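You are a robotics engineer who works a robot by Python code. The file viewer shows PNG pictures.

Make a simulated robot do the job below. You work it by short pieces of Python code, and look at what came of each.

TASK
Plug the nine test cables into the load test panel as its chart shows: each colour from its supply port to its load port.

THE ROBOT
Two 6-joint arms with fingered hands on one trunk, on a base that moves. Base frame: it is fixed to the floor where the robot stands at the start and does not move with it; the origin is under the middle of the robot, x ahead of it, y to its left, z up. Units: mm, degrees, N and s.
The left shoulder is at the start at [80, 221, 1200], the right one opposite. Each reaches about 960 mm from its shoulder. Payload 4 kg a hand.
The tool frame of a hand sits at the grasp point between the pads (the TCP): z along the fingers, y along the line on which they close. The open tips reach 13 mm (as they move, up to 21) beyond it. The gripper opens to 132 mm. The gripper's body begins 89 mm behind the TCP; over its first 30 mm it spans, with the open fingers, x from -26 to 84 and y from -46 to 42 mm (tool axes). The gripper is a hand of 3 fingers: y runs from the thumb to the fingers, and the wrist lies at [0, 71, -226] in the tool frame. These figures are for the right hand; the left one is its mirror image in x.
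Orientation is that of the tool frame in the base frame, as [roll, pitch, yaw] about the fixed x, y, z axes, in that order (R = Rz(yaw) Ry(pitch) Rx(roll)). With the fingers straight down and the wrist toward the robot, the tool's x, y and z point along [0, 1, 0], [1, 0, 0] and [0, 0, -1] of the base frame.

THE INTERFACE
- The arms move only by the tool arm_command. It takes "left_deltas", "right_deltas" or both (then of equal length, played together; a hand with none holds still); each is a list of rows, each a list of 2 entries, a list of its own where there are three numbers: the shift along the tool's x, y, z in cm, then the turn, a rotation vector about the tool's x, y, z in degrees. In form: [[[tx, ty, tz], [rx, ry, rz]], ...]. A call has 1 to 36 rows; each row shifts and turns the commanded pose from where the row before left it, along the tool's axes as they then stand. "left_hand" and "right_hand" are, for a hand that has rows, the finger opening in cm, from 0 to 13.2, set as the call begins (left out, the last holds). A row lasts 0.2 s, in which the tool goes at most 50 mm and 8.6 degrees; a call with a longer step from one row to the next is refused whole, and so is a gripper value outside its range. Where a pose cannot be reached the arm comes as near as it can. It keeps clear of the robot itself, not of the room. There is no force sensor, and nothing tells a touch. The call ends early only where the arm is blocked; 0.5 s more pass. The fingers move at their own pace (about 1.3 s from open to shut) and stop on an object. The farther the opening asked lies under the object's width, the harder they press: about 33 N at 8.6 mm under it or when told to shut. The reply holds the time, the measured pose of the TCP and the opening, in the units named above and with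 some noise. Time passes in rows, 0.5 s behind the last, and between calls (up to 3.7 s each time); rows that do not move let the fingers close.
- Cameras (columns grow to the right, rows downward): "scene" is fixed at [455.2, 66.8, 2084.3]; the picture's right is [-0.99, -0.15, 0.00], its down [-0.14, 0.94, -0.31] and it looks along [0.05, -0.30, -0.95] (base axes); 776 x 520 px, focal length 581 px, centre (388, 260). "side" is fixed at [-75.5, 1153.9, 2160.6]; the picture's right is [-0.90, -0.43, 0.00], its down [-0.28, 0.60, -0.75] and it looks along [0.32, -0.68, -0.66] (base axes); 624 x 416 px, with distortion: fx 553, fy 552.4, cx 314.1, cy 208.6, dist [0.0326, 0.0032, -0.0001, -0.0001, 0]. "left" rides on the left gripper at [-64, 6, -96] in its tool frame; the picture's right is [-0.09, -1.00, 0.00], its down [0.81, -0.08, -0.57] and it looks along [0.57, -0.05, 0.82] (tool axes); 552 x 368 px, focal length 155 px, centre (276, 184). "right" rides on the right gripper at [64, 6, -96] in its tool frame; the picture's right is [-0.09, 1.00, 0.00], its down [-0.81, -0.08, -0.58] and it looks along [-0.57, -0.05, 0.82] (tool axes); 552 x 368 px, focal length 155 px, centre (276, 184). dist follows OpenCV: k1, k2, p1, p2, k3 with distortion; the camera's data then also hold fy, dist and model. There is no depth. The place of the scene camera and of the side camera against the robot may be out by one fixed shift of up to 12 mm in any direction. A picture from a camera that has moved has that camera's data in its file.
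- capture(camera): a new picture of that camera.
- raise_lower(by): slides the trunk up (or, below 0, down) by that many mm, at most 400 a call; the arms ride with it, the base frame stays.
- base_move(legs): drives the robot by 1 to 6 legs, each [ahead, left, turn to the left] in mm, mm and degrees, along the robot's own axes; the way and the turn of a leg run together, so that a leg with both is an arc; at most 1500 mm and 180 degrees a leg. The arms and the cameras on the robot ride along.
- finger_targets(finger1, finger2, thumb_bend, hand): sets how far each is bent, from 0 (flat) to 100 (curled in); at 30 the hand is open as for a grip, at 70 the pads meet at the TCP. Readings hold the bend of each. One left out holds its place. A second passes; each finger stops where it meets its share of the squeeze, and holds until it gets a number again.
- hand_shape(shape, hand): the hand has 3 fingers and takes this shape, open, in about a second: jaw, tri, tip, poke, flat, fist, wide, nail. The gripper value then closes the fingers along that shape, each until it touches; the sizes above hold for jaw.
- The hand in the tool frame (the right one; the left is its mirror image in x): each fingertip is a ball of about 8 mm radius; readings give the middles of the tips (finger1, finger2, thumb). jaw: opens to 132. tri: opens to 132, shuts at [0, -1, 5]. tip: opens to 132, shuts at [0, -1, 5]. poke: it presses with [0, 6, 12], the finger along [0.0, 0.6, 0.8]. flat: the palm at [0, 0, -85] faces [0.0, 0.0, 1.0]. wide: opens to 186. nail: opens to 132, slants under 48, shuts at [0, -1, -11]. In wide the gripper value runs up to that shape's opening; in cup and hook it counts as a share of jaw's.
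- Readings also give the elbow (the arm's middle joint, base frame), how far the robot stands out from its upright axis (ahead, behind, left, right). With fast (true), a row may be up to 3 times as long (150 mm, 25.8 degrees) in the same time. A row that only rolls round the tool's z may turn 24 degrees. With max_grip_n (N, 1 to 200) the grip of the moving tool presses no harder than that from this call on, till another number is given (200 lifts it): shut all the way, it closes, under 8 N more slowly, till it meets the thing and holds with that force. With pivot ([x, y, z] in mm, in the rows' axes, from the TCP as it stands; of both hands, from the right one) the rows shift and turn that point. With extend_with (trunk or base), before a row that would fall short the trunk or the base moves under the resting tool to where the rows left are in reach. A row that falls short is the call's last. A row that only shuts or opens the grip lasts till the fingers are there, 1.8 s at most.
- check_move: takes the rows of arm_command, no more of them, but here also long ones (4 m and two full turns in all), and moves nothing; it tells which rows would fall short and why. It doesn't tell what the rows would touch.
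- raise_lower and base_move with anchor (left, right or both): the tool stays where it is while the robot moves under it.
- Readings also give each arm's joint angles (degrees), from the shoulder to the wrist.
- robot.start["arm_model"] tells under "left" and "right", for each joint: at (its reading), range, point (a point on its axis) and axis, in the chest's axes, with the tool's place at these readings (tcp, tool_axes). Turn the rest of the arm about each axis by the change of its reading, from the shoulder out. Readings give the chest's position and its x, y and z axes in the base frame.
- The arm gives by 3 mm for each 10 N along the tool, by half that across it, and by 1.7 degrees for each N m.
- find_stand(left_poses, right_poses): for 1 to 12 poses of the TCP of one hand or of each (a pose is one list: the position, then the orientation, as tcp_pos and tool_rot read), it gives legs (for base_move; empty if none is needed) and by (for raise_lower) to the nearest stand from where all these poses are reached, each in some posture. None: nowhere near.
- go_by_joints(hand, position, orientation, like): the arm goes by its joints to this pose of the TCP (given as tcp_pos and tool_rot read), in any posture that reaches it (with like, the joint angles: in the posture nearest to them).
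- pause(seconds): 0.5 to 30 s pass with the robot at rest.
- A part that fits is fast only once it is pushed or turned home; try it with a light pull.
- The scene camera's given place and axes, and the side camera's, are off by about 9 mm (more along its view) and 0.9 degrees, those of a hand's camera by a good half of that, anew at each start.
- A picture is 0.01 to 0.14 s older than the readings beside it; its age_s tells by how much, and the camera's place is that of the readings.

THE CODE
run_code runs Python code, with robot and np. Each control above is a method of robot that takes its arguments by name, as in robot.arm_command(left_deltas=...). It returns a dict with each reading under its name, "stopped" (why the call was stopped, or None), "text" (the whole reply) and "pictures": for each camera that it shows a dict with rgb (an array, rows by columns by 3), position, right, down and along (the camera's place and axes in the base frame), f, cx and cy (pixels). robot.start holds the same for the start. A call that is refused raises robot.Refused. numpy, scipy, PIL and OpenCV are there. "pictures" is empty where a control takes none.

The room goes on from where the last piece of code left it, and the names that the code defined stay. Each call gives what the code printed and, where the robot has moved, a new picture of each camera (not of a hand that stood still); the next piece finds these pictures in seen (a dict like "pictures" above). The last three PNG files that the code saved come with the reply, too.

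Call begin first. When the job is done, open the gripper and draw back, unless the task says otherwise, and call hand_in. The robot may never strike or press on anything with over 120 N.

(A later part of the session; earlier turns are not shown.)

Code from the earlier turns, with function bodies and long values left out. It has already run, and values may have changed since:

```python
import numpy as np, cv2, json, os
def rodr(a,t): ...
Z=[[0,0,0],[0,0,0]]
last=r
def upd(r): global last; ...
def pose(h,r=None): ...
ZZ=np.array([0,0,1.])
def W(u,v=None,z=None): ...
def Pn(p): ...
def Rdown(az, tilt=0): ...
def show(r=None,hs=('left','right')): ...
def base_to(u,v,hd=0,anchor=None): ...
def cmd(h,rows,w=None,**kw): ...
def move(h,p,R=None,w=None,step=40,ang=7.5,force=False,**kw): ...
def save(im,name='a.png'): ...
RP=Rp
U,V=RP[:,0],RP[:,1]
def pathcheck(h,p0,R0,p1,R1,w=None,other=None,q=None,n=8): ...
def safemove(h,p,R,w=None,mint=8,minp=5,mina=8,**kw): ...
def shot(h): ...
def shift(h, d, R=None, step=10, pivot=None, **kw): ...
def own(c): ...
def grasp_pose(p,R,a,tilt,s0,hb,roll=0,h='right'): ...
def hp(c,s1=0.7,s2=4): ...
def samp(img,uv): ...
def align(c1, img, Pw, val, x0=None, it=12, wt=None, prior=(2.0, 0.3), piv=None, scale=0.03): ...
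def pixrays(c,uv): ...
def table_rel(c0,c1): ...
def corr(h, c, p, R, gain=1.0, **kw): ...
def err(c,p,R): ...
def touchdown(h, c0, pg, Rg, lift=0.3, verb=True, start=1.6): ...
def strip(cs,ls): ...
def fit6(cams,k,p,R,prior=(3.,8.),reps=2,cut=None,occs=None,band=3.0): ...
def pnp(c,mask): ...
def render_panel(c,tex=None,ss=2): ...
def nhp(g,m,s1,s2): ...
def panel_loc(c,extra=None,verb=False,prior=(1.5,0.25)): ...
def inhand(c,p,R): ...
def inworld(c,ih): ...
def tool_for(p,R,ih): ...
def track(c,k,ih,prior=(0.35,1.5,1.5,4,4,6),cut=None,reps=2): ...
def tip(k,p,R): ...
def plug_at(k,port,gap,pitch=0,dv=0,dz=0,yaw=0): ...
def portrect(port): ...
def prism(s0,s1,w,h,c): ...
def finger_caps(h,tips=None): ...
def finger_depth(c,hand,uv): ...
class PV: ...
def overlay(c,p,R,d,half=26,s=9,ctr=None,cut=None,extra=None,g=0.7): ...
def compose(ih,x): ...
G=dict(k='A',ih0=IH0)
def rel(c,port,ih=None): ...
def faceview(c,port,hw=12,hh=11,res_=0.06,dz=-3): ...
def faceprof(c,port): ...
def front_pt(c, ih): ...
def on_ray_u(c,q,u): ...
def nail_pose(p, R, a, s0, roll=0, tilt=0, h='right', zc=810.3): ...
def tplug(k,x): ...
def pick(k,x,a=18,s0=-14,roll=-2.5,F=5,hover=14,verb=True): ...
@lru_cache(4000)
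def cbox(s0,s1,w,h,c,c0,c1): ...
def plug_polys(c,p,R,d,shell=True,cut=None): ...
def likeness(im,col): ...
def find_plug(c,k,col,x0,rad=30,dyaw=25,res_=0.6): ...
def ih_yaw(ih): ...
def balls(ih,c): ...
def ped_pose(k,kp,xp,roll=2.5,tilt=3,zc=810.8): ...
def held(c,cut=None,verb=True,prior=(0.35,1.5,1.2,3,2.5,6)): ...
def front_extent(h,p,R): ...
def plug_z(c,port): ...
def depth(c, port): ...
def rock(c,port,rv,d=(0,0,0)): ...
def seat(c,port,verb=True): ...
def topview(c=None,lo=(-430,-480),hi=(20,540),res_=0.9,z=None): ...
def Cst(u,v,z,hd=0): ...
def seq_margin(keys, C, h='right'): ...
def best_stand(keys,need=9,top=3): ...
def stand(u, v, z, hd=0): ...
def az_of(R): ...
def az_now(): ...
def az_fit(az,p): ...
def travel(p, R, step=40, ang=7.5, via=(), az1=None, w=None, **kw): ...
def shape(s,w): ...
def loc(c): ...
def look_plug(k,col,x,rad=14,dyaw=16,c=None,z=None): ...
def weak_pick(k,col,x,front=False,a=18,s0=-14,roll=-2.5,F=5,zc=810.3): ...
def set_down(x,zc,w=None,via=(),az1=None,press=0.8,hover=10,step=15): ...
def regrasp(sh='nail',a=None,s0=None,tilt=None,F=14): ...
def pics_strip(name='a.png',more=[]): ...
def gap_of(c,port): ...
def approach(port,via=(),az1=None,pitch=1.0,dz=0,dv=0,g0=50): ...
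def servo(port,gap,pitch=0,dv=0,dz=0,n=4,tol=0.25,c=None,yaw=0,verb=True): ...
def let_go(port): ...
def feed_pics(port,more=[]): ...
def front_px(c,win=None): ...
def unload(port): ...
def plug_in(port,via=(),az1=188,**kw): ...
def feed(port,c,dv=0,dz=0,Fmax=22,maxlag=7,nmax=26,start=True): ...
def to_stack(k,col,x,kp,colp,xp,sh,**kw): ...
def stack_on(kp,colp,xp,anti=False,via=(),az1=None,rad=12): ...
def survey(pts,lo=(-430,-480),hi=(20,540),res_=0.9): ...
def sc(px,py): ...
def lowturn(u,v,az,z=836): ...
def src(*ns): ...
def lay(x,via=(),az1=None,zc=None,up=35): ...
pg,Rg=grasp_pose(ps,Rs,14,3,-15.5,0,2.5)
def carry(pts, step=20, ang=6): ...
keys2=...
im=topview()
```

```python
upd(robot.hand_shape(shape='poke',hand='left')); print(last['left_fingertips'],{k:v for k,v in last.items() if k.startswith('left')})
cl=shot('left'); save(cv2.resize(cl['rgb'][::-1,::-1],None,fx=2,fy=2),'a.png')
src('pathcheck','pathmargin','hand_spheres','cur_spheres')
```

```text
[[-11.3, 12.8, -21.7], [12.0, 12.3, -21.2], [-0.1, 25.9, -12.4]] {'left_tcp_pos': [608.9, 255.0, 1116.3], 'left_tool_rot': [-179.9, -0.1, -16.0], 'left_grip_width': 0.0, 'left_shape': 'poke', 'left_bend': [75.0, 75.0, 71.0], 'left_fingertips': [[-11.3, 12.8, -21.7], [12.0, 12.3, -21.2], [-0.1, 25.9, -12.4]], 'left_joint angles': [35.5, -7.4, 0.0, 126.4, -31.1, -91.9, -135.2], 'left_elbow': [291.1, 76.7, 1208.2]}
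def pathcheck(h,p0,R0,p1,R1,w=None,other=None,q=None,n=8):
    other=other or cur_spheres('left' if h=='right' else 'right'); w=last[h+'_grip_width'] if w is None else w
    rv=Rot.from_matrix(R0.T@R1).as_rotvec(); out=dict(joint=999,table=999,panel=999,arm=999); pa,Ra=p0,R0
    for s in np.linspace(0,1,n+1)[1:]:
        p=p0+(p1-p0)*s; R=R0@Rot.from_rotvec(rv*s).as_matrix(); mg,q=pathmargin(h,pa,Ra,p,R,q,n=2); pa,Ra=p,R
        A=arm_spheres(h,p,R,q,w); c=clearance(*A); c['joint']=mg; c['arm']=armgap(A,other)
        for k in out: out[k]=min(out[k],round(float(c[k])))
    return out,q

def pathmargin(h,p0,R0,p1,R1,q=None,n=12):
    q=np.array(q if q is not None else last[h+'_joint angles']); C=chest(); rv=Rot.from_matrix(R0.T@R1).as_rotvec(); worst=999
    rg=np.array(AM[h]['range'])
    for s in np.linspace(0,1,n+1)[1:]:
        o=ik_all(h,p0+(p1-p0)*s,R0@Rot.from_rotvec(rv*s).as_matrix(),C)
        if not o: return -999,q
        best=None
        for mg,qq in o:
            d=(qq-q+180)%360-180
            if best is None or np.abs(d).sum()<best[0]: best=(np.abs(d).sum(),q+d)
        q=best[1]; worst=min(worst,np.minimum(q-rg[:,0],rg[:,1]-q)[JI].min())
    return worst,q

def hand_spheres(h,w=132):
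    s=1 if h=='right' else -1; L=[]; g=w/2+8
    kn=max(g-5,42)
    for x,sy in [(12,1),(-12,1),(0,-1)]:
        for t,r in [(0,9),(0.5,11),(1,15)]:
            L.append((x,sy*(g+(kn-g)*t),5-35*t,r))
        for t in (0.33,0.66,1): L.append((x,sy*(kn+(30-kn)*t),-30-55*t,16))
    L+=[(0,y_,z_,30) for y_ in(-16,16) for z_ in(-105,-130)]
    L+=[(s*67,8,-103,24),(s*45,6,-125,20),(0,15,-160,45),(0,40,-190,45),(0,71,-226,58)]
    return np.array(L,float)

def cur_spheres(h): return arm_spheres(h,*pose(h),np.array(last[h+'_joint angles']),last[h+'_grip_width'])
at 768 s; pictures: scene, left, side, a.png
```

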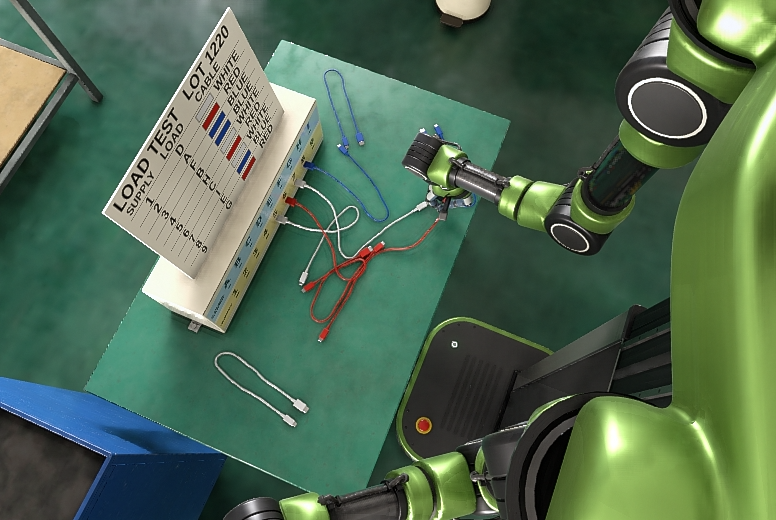

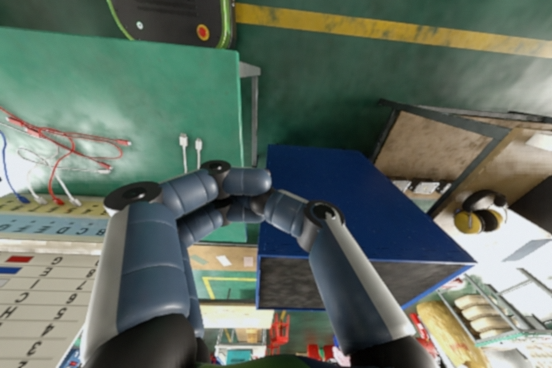

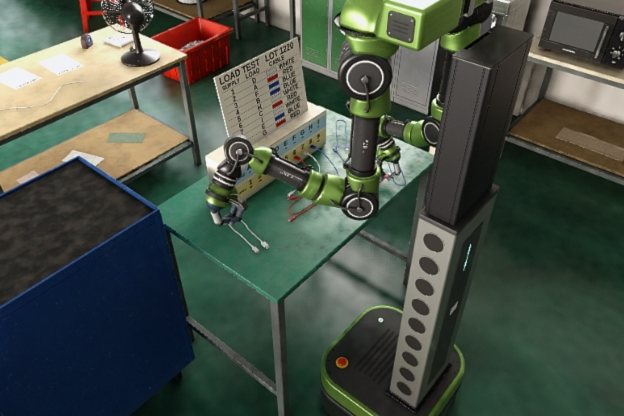

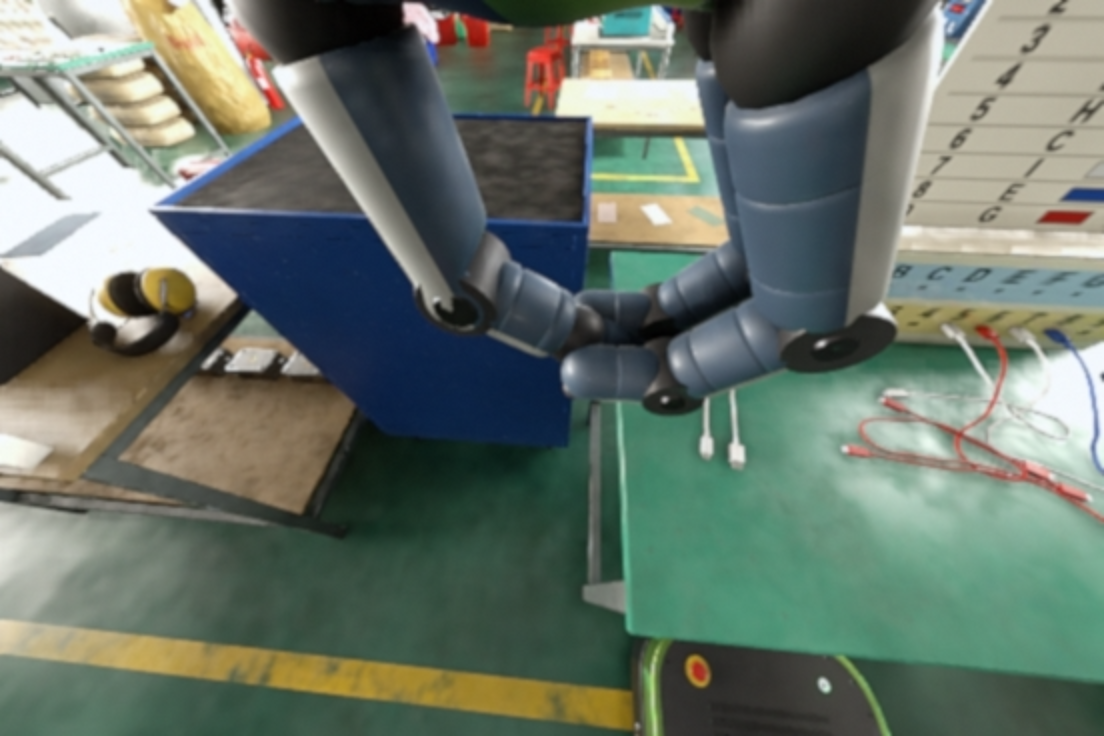

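```python
upd(robot.pause(seconds=1.5)); print({k:v for k,v in last.items() if k.startswith('left')})
print(robot.start['text'][:1500])
```

```text
{'left_tcp_pos': [608.9, 255.0, 1116.2], 'left_tool_rot': [-179.9, -0.1, -16.0], 'left_grip_width': 0.0, 'left_shape': 'poke', 'left_bend': [75.0, 75.0, 74.0], 'left_fingertips': [[-11.9, 13.5, -21.2], [12.3, 13.8, -21.3], [-0.1, 25.9, -13.3]], 'left_joint angles': [35.5, -7.4, 0.0, 126.4, -31.1, -91.9, -135.2], 'left_elbow': [291.1, 76.7, 1208.2]}
time: 0.0
left_tcp_pos: [688.2, 442.6, 669.9]
left_tool_rot: [152.8, -9.5, 92.4]
left_grip_width: 131.9
left_shape: jaw
left_bend: [30.0, 30.0, 30.0]
left_fingertips: [[-11.1, 74.1, 5.3], [11.4, 74.0, 5.4], [0.1, -75.4, 3.9]]
left_joint angles: [17.8, 36.3, 0.0, 56.9, -12.6, -102.9, -16.2]
left_elbow: [319.3, 297.4, 917.4]
right_tcp_pos: [208.8, -268.6, 1326.5]
right_tool_rot: [-180.0, 0.0, 90.1]
right_grip_width: 131.9
right_shape: jaw
right_bend: [30.0, 30.0, 30.0]
right_fingertips: [[11.4, 73.7, 4.7], [-12.5, 74.3, 4.5], [0.1, -75.0, 4.0]]
right_joint angles: [13.8, 92.7, 0.0, 123.8, 9.1, 104.4, -8.4]
right_elbow: [439.3, -311.3, 1254.1]
trunk travel left (down, up): [-453.0, 387.0]
robot x, y, heading: [-2.1, -0.6, 0.2]
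stands out: [769.0, 290.0, 465.0, 373.0]
chest position: [3.5, 0.3, 1200.7]
chest axes: [[1.0, 0.0, -0.0031], [0.0, 1.0, -0.0002], [0.0031, 0.0002, 1.0]]
at 770 s; pictures: scene, side
```

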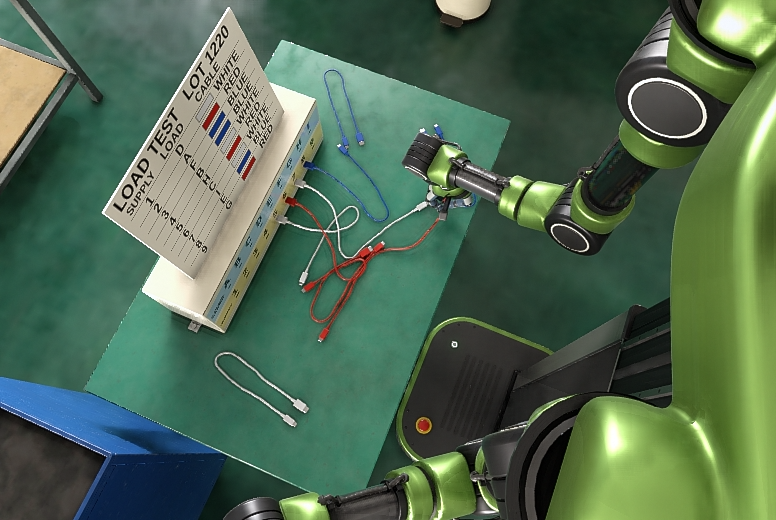

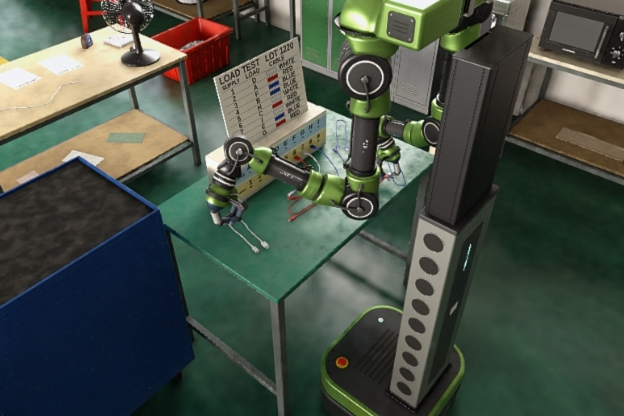

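```python
upd(robot.hand_shape(shape='jaw',hand='left')); cmd('left',[Z],w=132,max_grip_n=200); print(last['left_fingertips'],last['left_bend'])
upd(robot.hand_shape(shape='poke',hand='left')); upd(robot.pause(seconds=1)); print(last['left_fingertips'],last['left_bend'], last['right_grip_width'])
```

```text
[[-12.4, 73.7, 5.3], [11.7, 74.0, 5.5], [-0.4, -74.4, 4.2]] [30.0, 30.0, 30.0]
[[-11.2, 13.4, -22.8], [11.8, 13.9, -22.3], [-0.8, 27.1, -14.5]] [75.0, 75.0, 74.0] 9.7
at 774 s; pictures: scene, side
```

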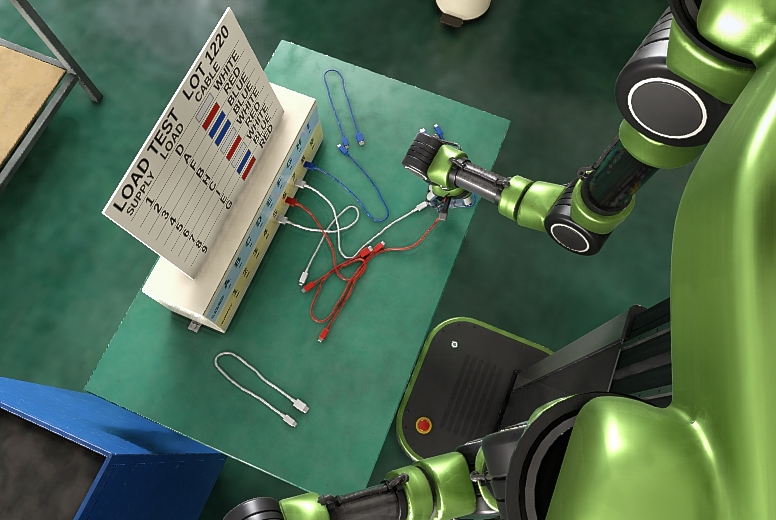

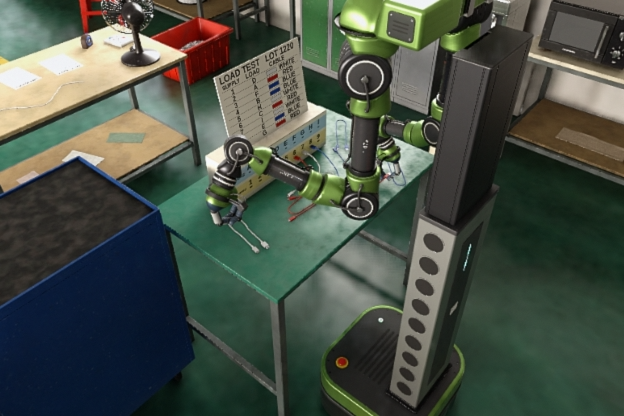

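```python
upd(robot.hand_shape(shape='jaw',hand='left')); cmd('left',[Z],w=132,max_grip_n=30); print(last['left_fingertips'])
RL=Rdown(0)@rodr([1,0,0],np.radians(-9)); TH=np.array([0,-75,4.])
print((RL@TH)@RP,(RL@[12,74,5])@RP)
def Lp(u,v,z): return W(u,v,z)-RL@TH
print(pathcheck('left',*pose('left'),Lp(-200,330,950),RL)[0],pathcheck('left',Lp(-200,330,950),RL,Lp(-178,140,860),RL)[0],pathcheck('left',Lp(-178,140,860),RL,Lp(-178,140,810),RL)[0],pathcheck('left',Lp(-178,140,810),RL,Lp(-160,340,810),RL)[0])
```

```text
[[-11.6, 73.9, 4.6], [11.6, 73.3, 4.5], [0.2, -75.0, 3.9]]
[  0.    73.45 -15.68] [ 12.   -73.87   6.64]
{'joint': 12, 'table': 140, 'panel': 176, 'arm': 295} {'joint': 13, 'table': 50, 'panel': 144, 'arm': 114} {'joint': -999, 'table': 0, 'panel': 134, 'arm': 110} {'joint': -999, 'table': 0, 'panel': 116, 'arm': 133}
at 775 s; pictures: scene, left, side
```

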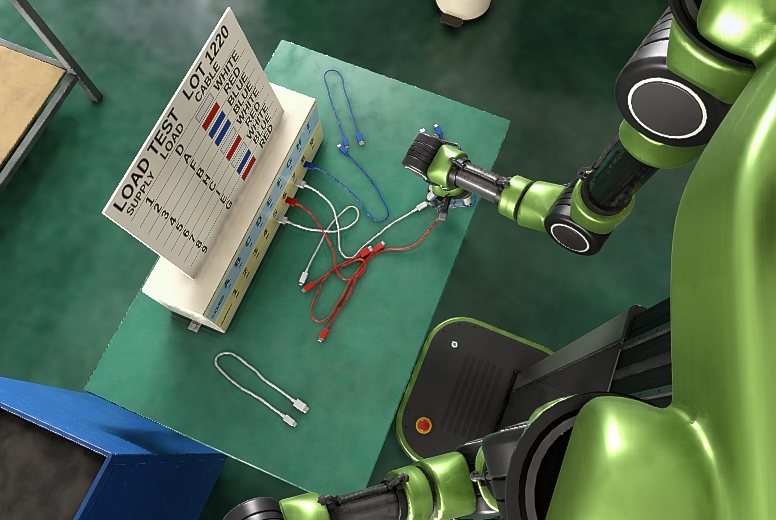

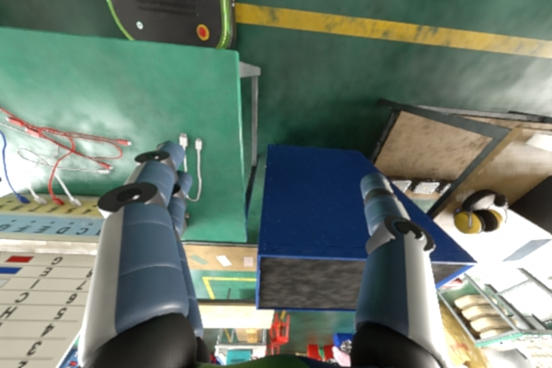

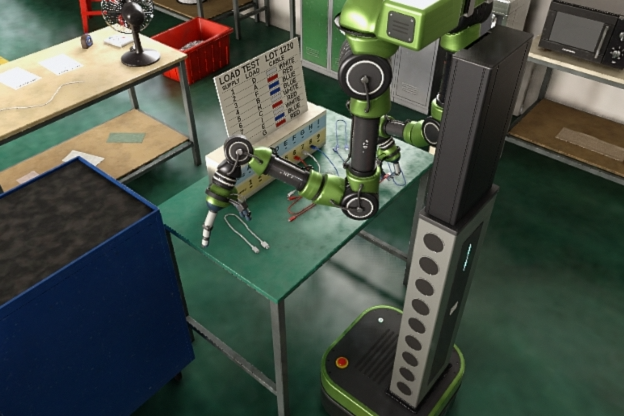

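```python
RL=Rdown(-40)@rodr([1,0,0],np.radians(-9))
R0L=Rdown(-5)
o1,q=pathcheck('left',*pose('left'),Lp(-200,330,950),R0L); o2,q=pathcheck('left',Lp(-200,330,950),R0L,Lp(-178,140,850),RL,q=q); o3,q=pathcheck('left',Lp(-178,140,850),RL,Lp(-178,140,810),RL,q=q); o4,q=pathcheck('left',Lp(-178,140,810),RL,Lp(-160,340,810),RL,q=q); print(o1,o2,o3,o4)
if min(o['joint'] for o in(o1,o2,o3,o4))>2 and min(o['arm'] for o in(o1,o2,o3,o4))>20:
    safemove('left',Lp(-200,330,950),R0L); safemove('left',Lp(-178,140,840),RL)
    cl=shot('left'); im=topview(cl,lo=(-320,-100),hi=(-60,280),res_=0.4); save(im,'a.png')
show()
```

```text
{'joint': 10, 'table': 152, 'panel': 227, 'arm': 274} {'joint': 12, 'table': 40, 'panel': 163, 'arm': 112} {'joint': 39, 'table': 0, 'panel': 163, 'arm': 109} {'joint': 46, 'table': 0, 'panel': 148, 'arm': 134}
t 779.2 stopped None base [166.6, -110.3, -14.8] chest [168.4, -115.9, 1586.9]
  left panel [-226.99   84.55  856.4 ] rot [171.0, 0.3, -55.0] w 132.0 q [-41.4, 14.2, 0.0, 57.9, -32.0, -75.5, -79.6]
  right panel [-349.38 -189.23  836.4 ] rot [178.1, 3.6, 85.1] w 9.7 q [14.3, -7.8, 0.0, 79.3, -18.1, -105.3, -22.4]
at 779 s; pictures: scene, left, side, a.png
```

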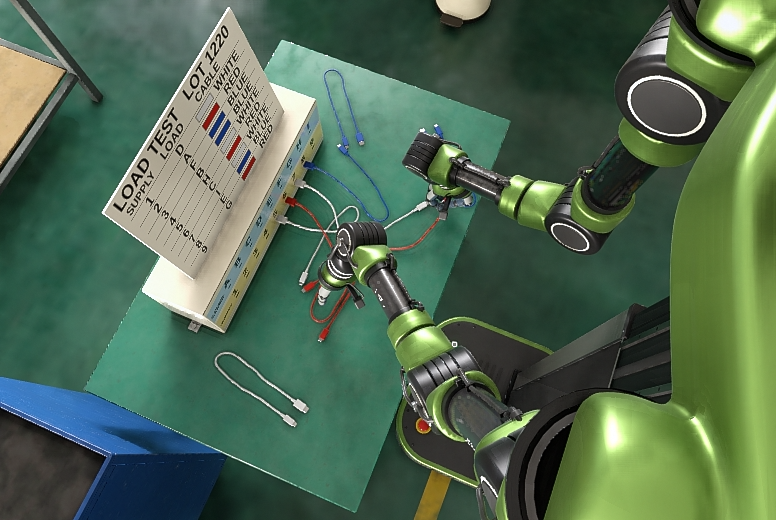

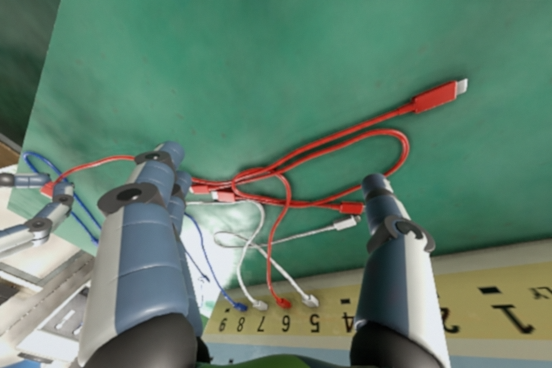

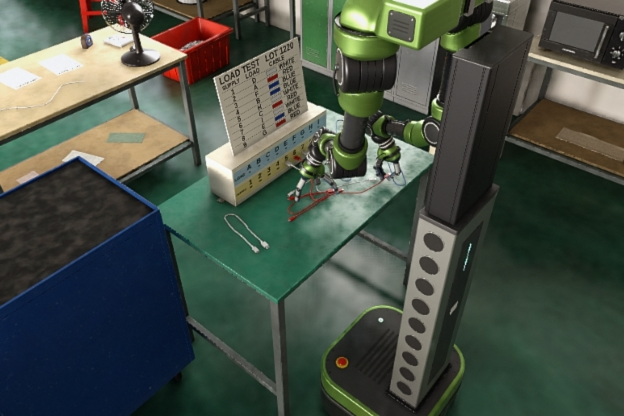

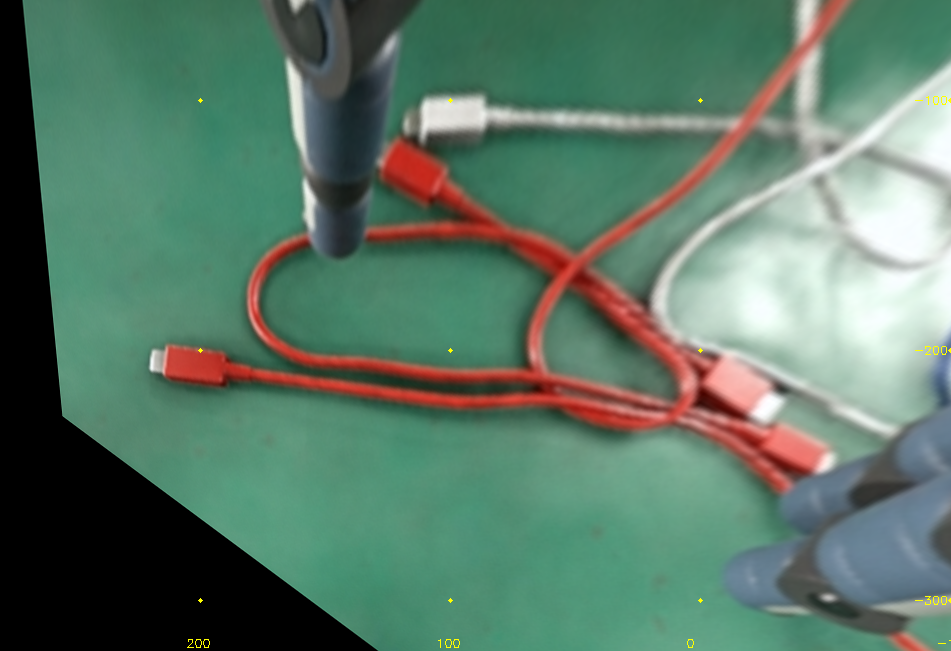

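```python
def Lth(): 
    p,R=pose('left'); return Pn(p+R@TH)
move('left',Lp(-178,145,816),RL,step=10); print(Lth())
for i in range(4):
    shift('left',[0,0,-1.8]); print(Lth())
    if Lth()[2]<809.8: break
def Lview(name='a.png',lo=(-340,-160),hi=(-40,420),r=0.55):
    cl=shot('left'); save(topview(cl,lo=lo,hi=hi,res_=r),name)
shift('left',V*70,step=8); print(Lth()); Lview()
```

```text
[-178.3   144.62  815.63]
[-177.6   144.89  813.83]
[-177.46  145.36  811.73]
[-178.    143.88  810.73]
[-176.63  143.12  808.96]
[-176.65  214.46  806.76]
at 785 s; pictures: scene, left, side, a.png
```

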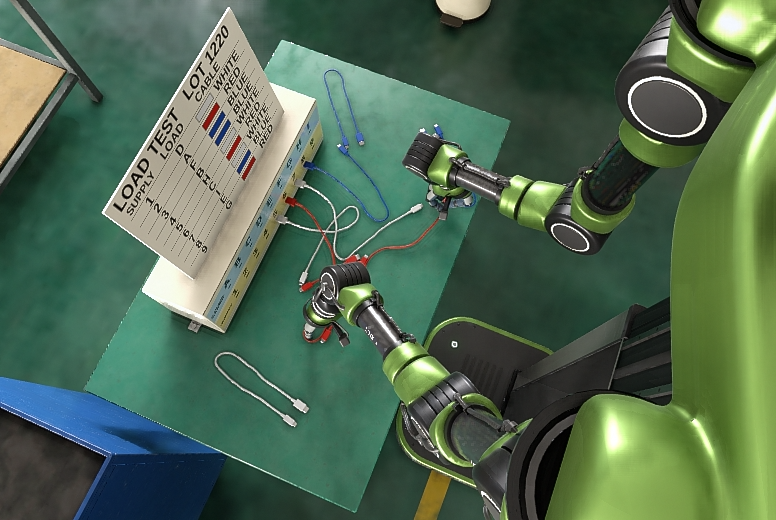

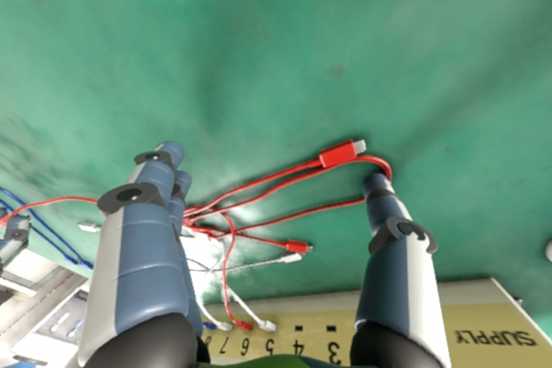

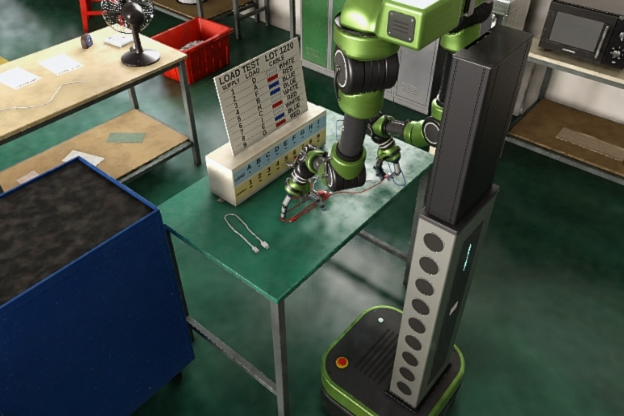

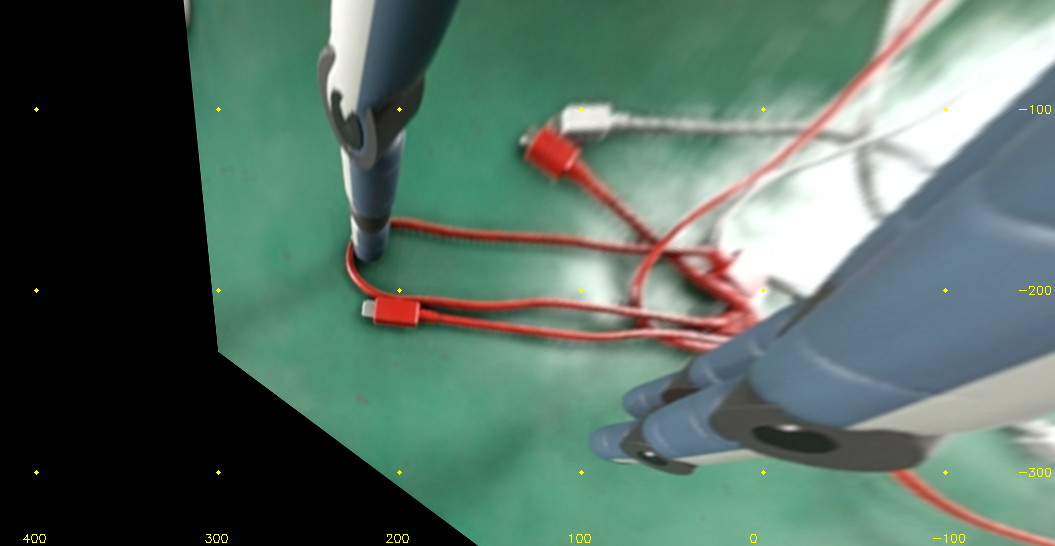

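```python
shift('left',V*45+ZZ*0.8,step=6); print(Lth(),last['left_fingertips'][2]); Lview(); save(topview(lo=(-400,-300),hi=(0,400),res_=0.6),'b.png')
```

```text
[-178.66  259.11  808.73] [-0.3, -75.3, 4.3]
at 787 s; pictures: scene, left, side, a.png, b.png
```

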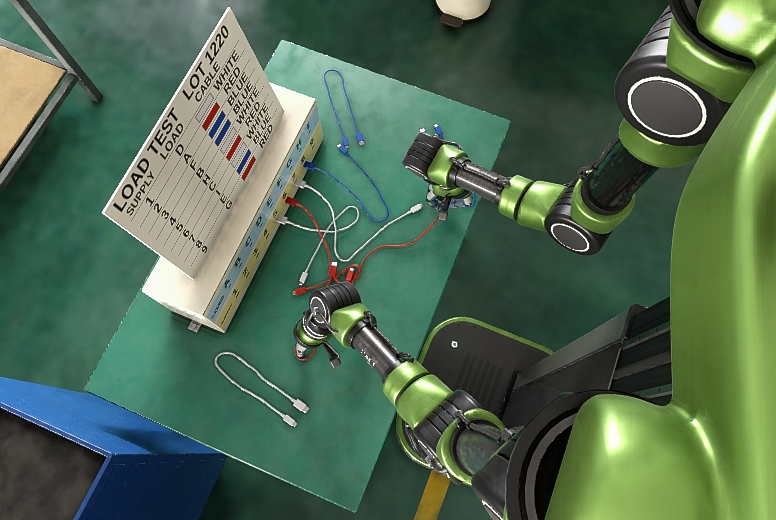

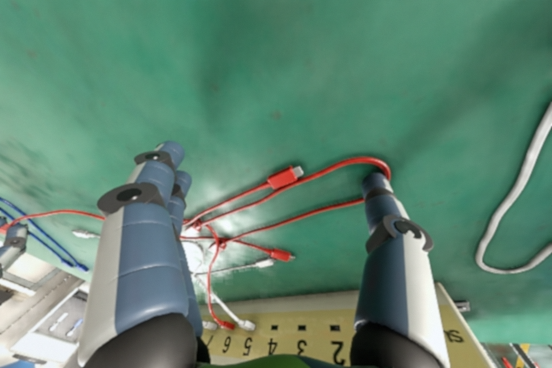

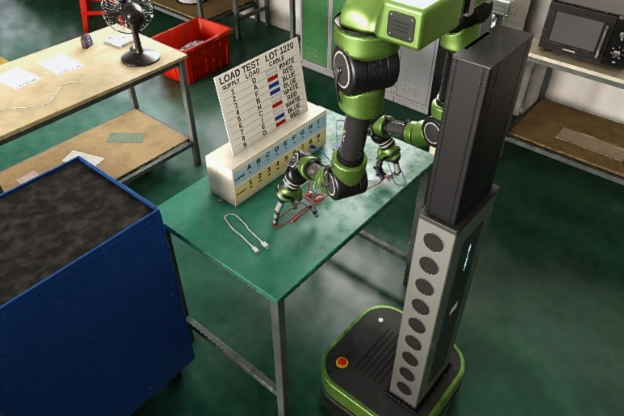

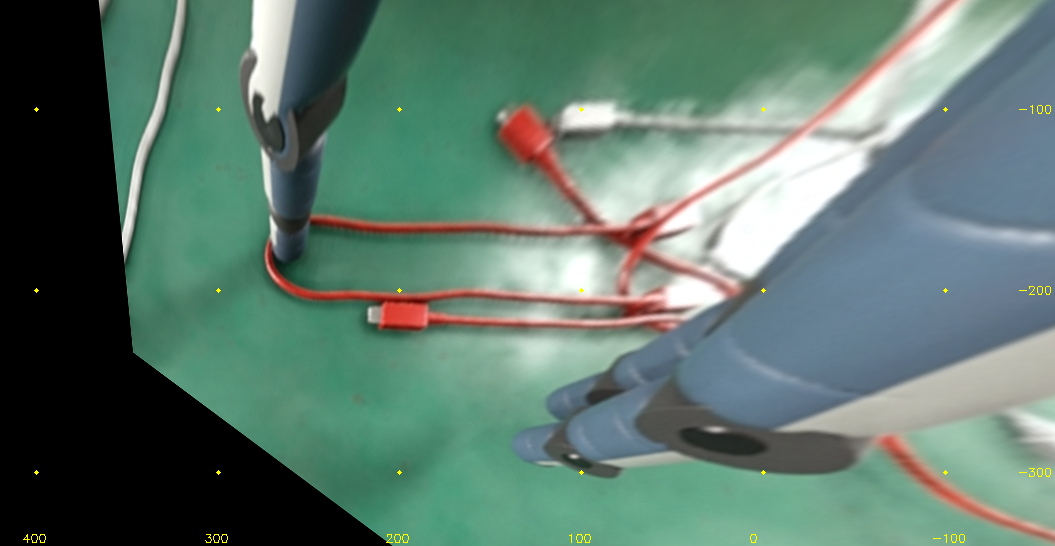

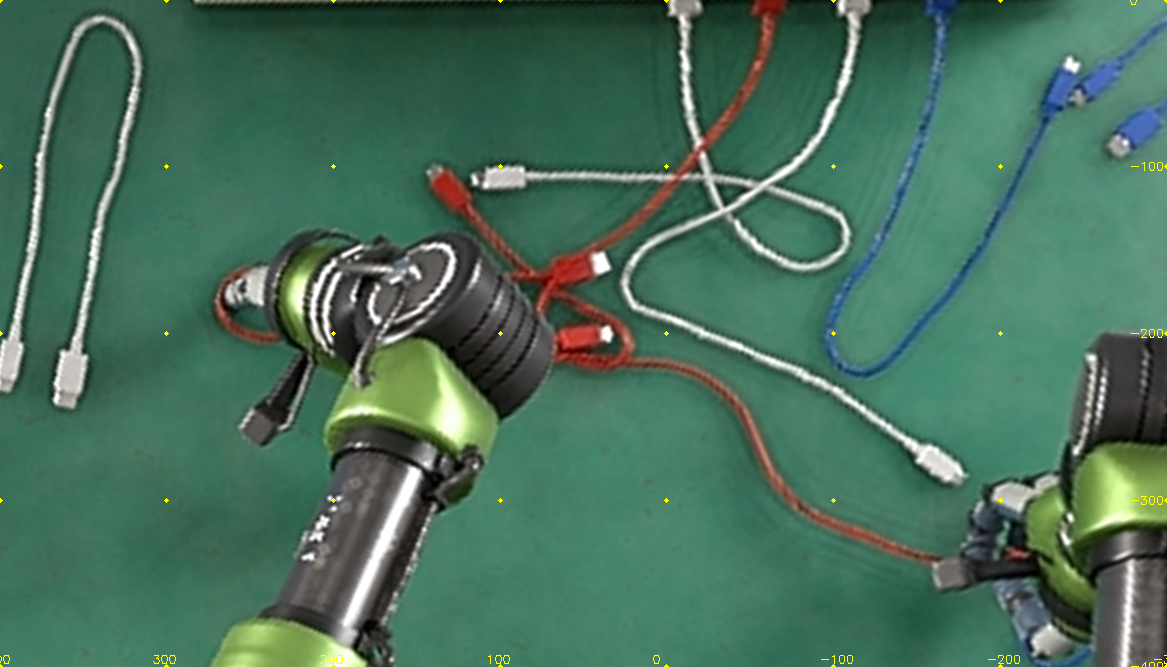

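```python
shift('left',V*60,step=6); print(Lth()); Lview(); save(topview(lo=(-400,-300),hi=(0,400),res_=0.6),'b.png')
```

```text
[-177.59  320.12  809.53]
at 790 s; pictures: scene, left, side, a.png, b.png
```

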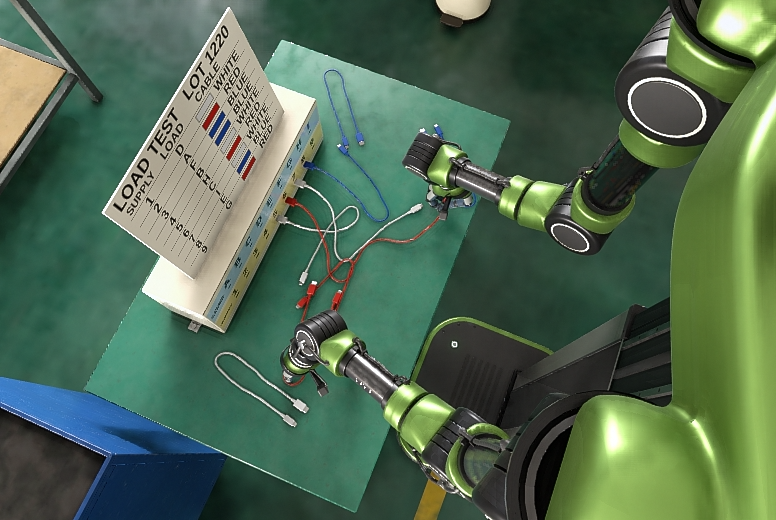

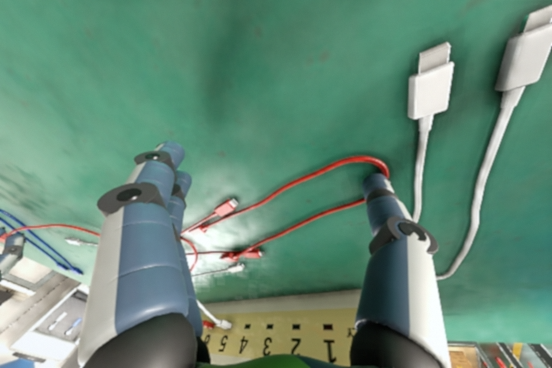

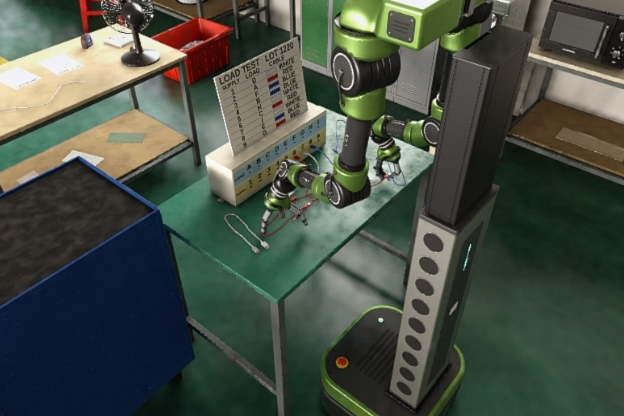

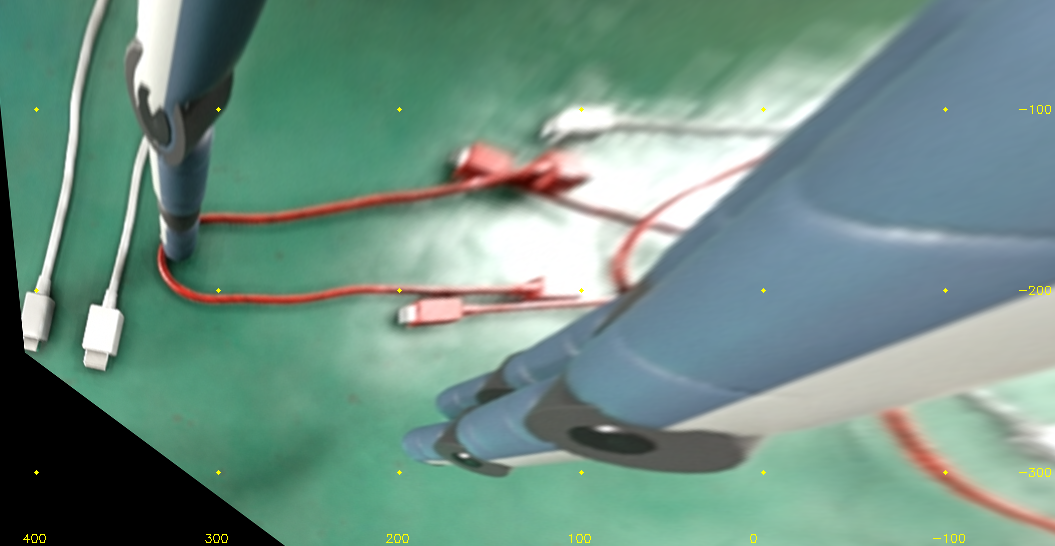

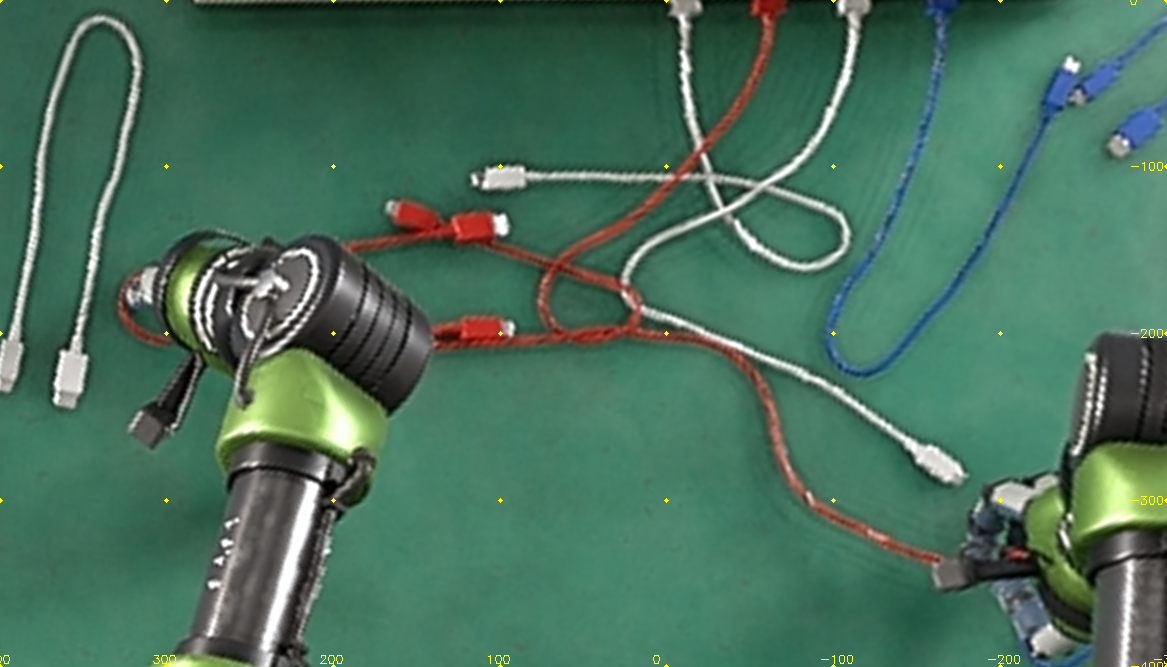

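```python
shift('left',-V*6,step=6); shift('left',ZZ*60,step=20)
carry([(-335,-310,840,115)],step=12); save(topview(lo=(-420,-400),hi=(0,300),res_=0.6),'b.png')
```

```text
at 795 s; pictures: scene, right, left, side, b.png
```

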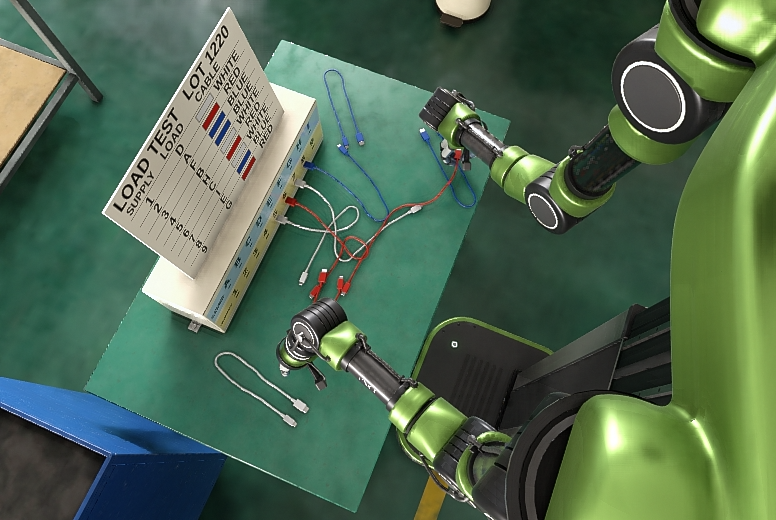

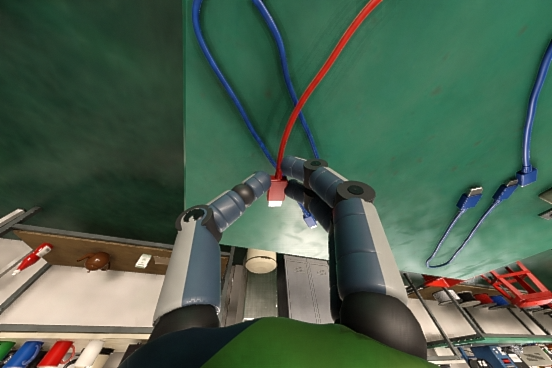

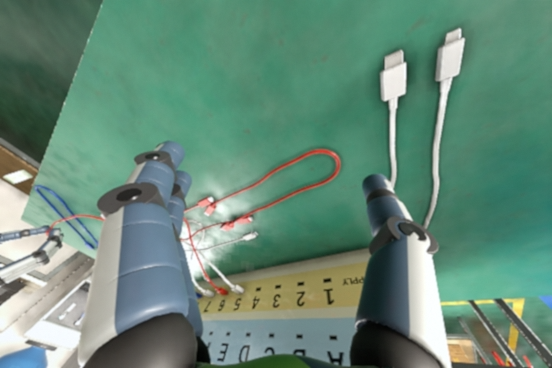

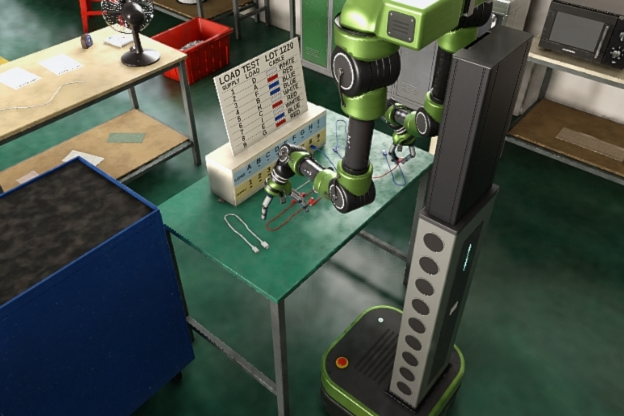

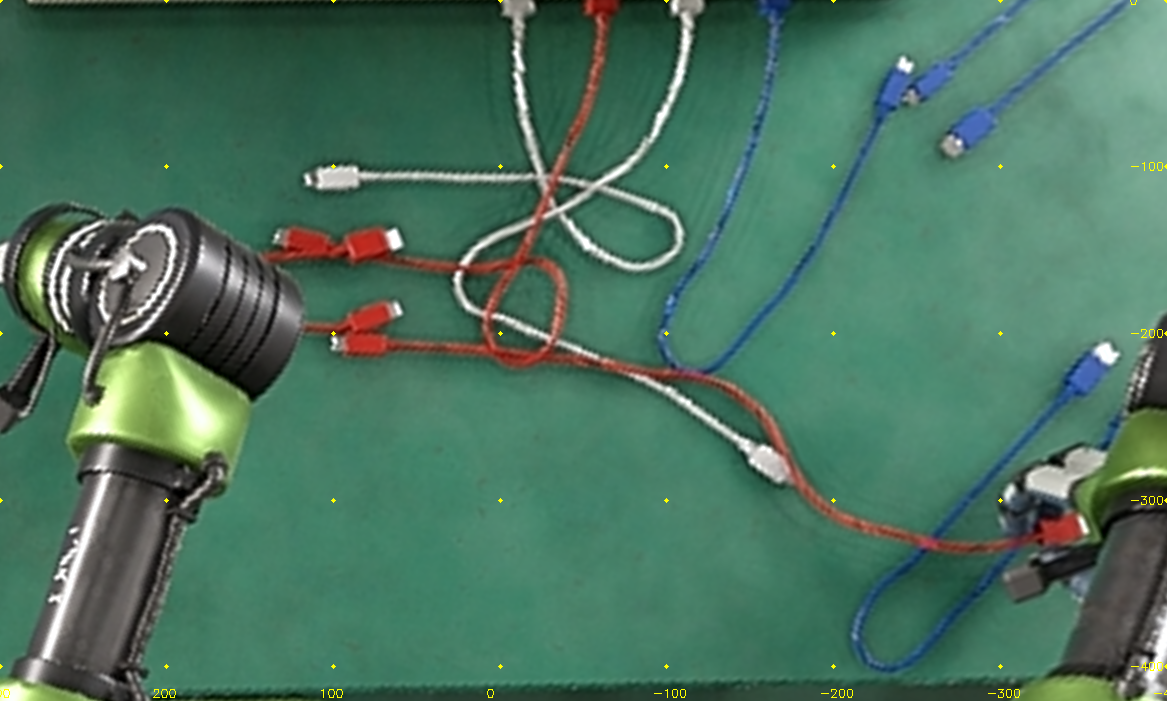

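```python
safemove('left',Lp(-158,38,850),RL); safemove('left',Lp(-158,38,826),RL,step=10); Lview(lo=(-300,-160),hi=(-60,200),r=0.4); print(Lth())
```

```text
Traceback (most recent call last):
  File "code118", line 1, in <module>
    safemove('left',Lp(-158,38,850),RL); safemove('left',Lp(-158,38,826),RL,step=10); Lview(lo=(-300,-160),hi=(-60,200),r=0.4); print(Lth())
                                         ~~~~~~~~^^^^^^^^^^^^^^^^^^^^^^^^^^^^^^^^^^^
  File "code23", line 5, in safemove
    if o['joint']<1 or o['table']<mint or o['panel']<minp or o['arm']<mina: raise RuntimeError(f'{h} path {o} {q}')
                                                                            ^^^^^^^^^^^^^^^^^^^^^^^^^^^^^^^^^^^^^^^
RuntimeError: left path {'joint': -999, 'table': 16, 'panel': 142, 'arm': 119} [-48.   39.4   0.   17.2 -33.9 -65.8 -64.8]
at 798 s; pictures: scene, left, side
```

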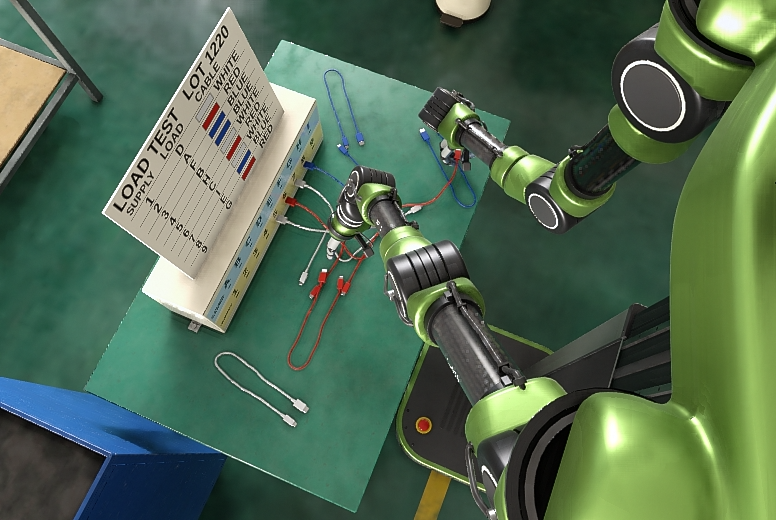

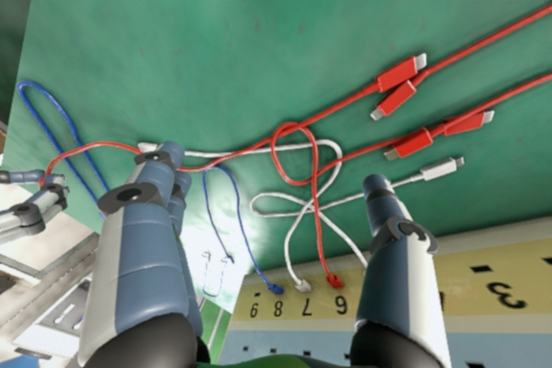

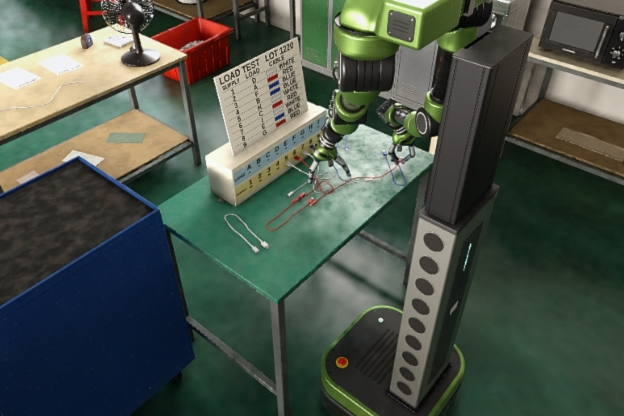

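```python
RL=Rdown(-80)@rodr([1,0,0],np.radians(-9))
o1,q=pathcheck('left',*pose('left'),Lp(-158,42,850),RL); o2,q=pathcheck('left',Lp(-158,42,850),RL,Lp(-158,42,808),RL,q=q); print(o1,o2,q)
if min(o1['joint'],o2['joint'])>2:
    safemove('left',Lp(-158,42,850),RL); safemove('left',Lp(-158,42,828),RL,step=10); Lview(lo=(-300,-160),hi=(-60,200),r=0.4); print(Lth())
```

```text
{'joint': 19, 'table': 39, 'panel': 139, 'arm': 128} {'joint': 39, 'table': -2, 'panel': 144, 'arm': 159} [ -45.63   21.1     0.     41.18  -34.18  -49.   -104.44]
[-159.96   41.9   828.62]
at 801 s; pictures: scene, left, side, a.png
```

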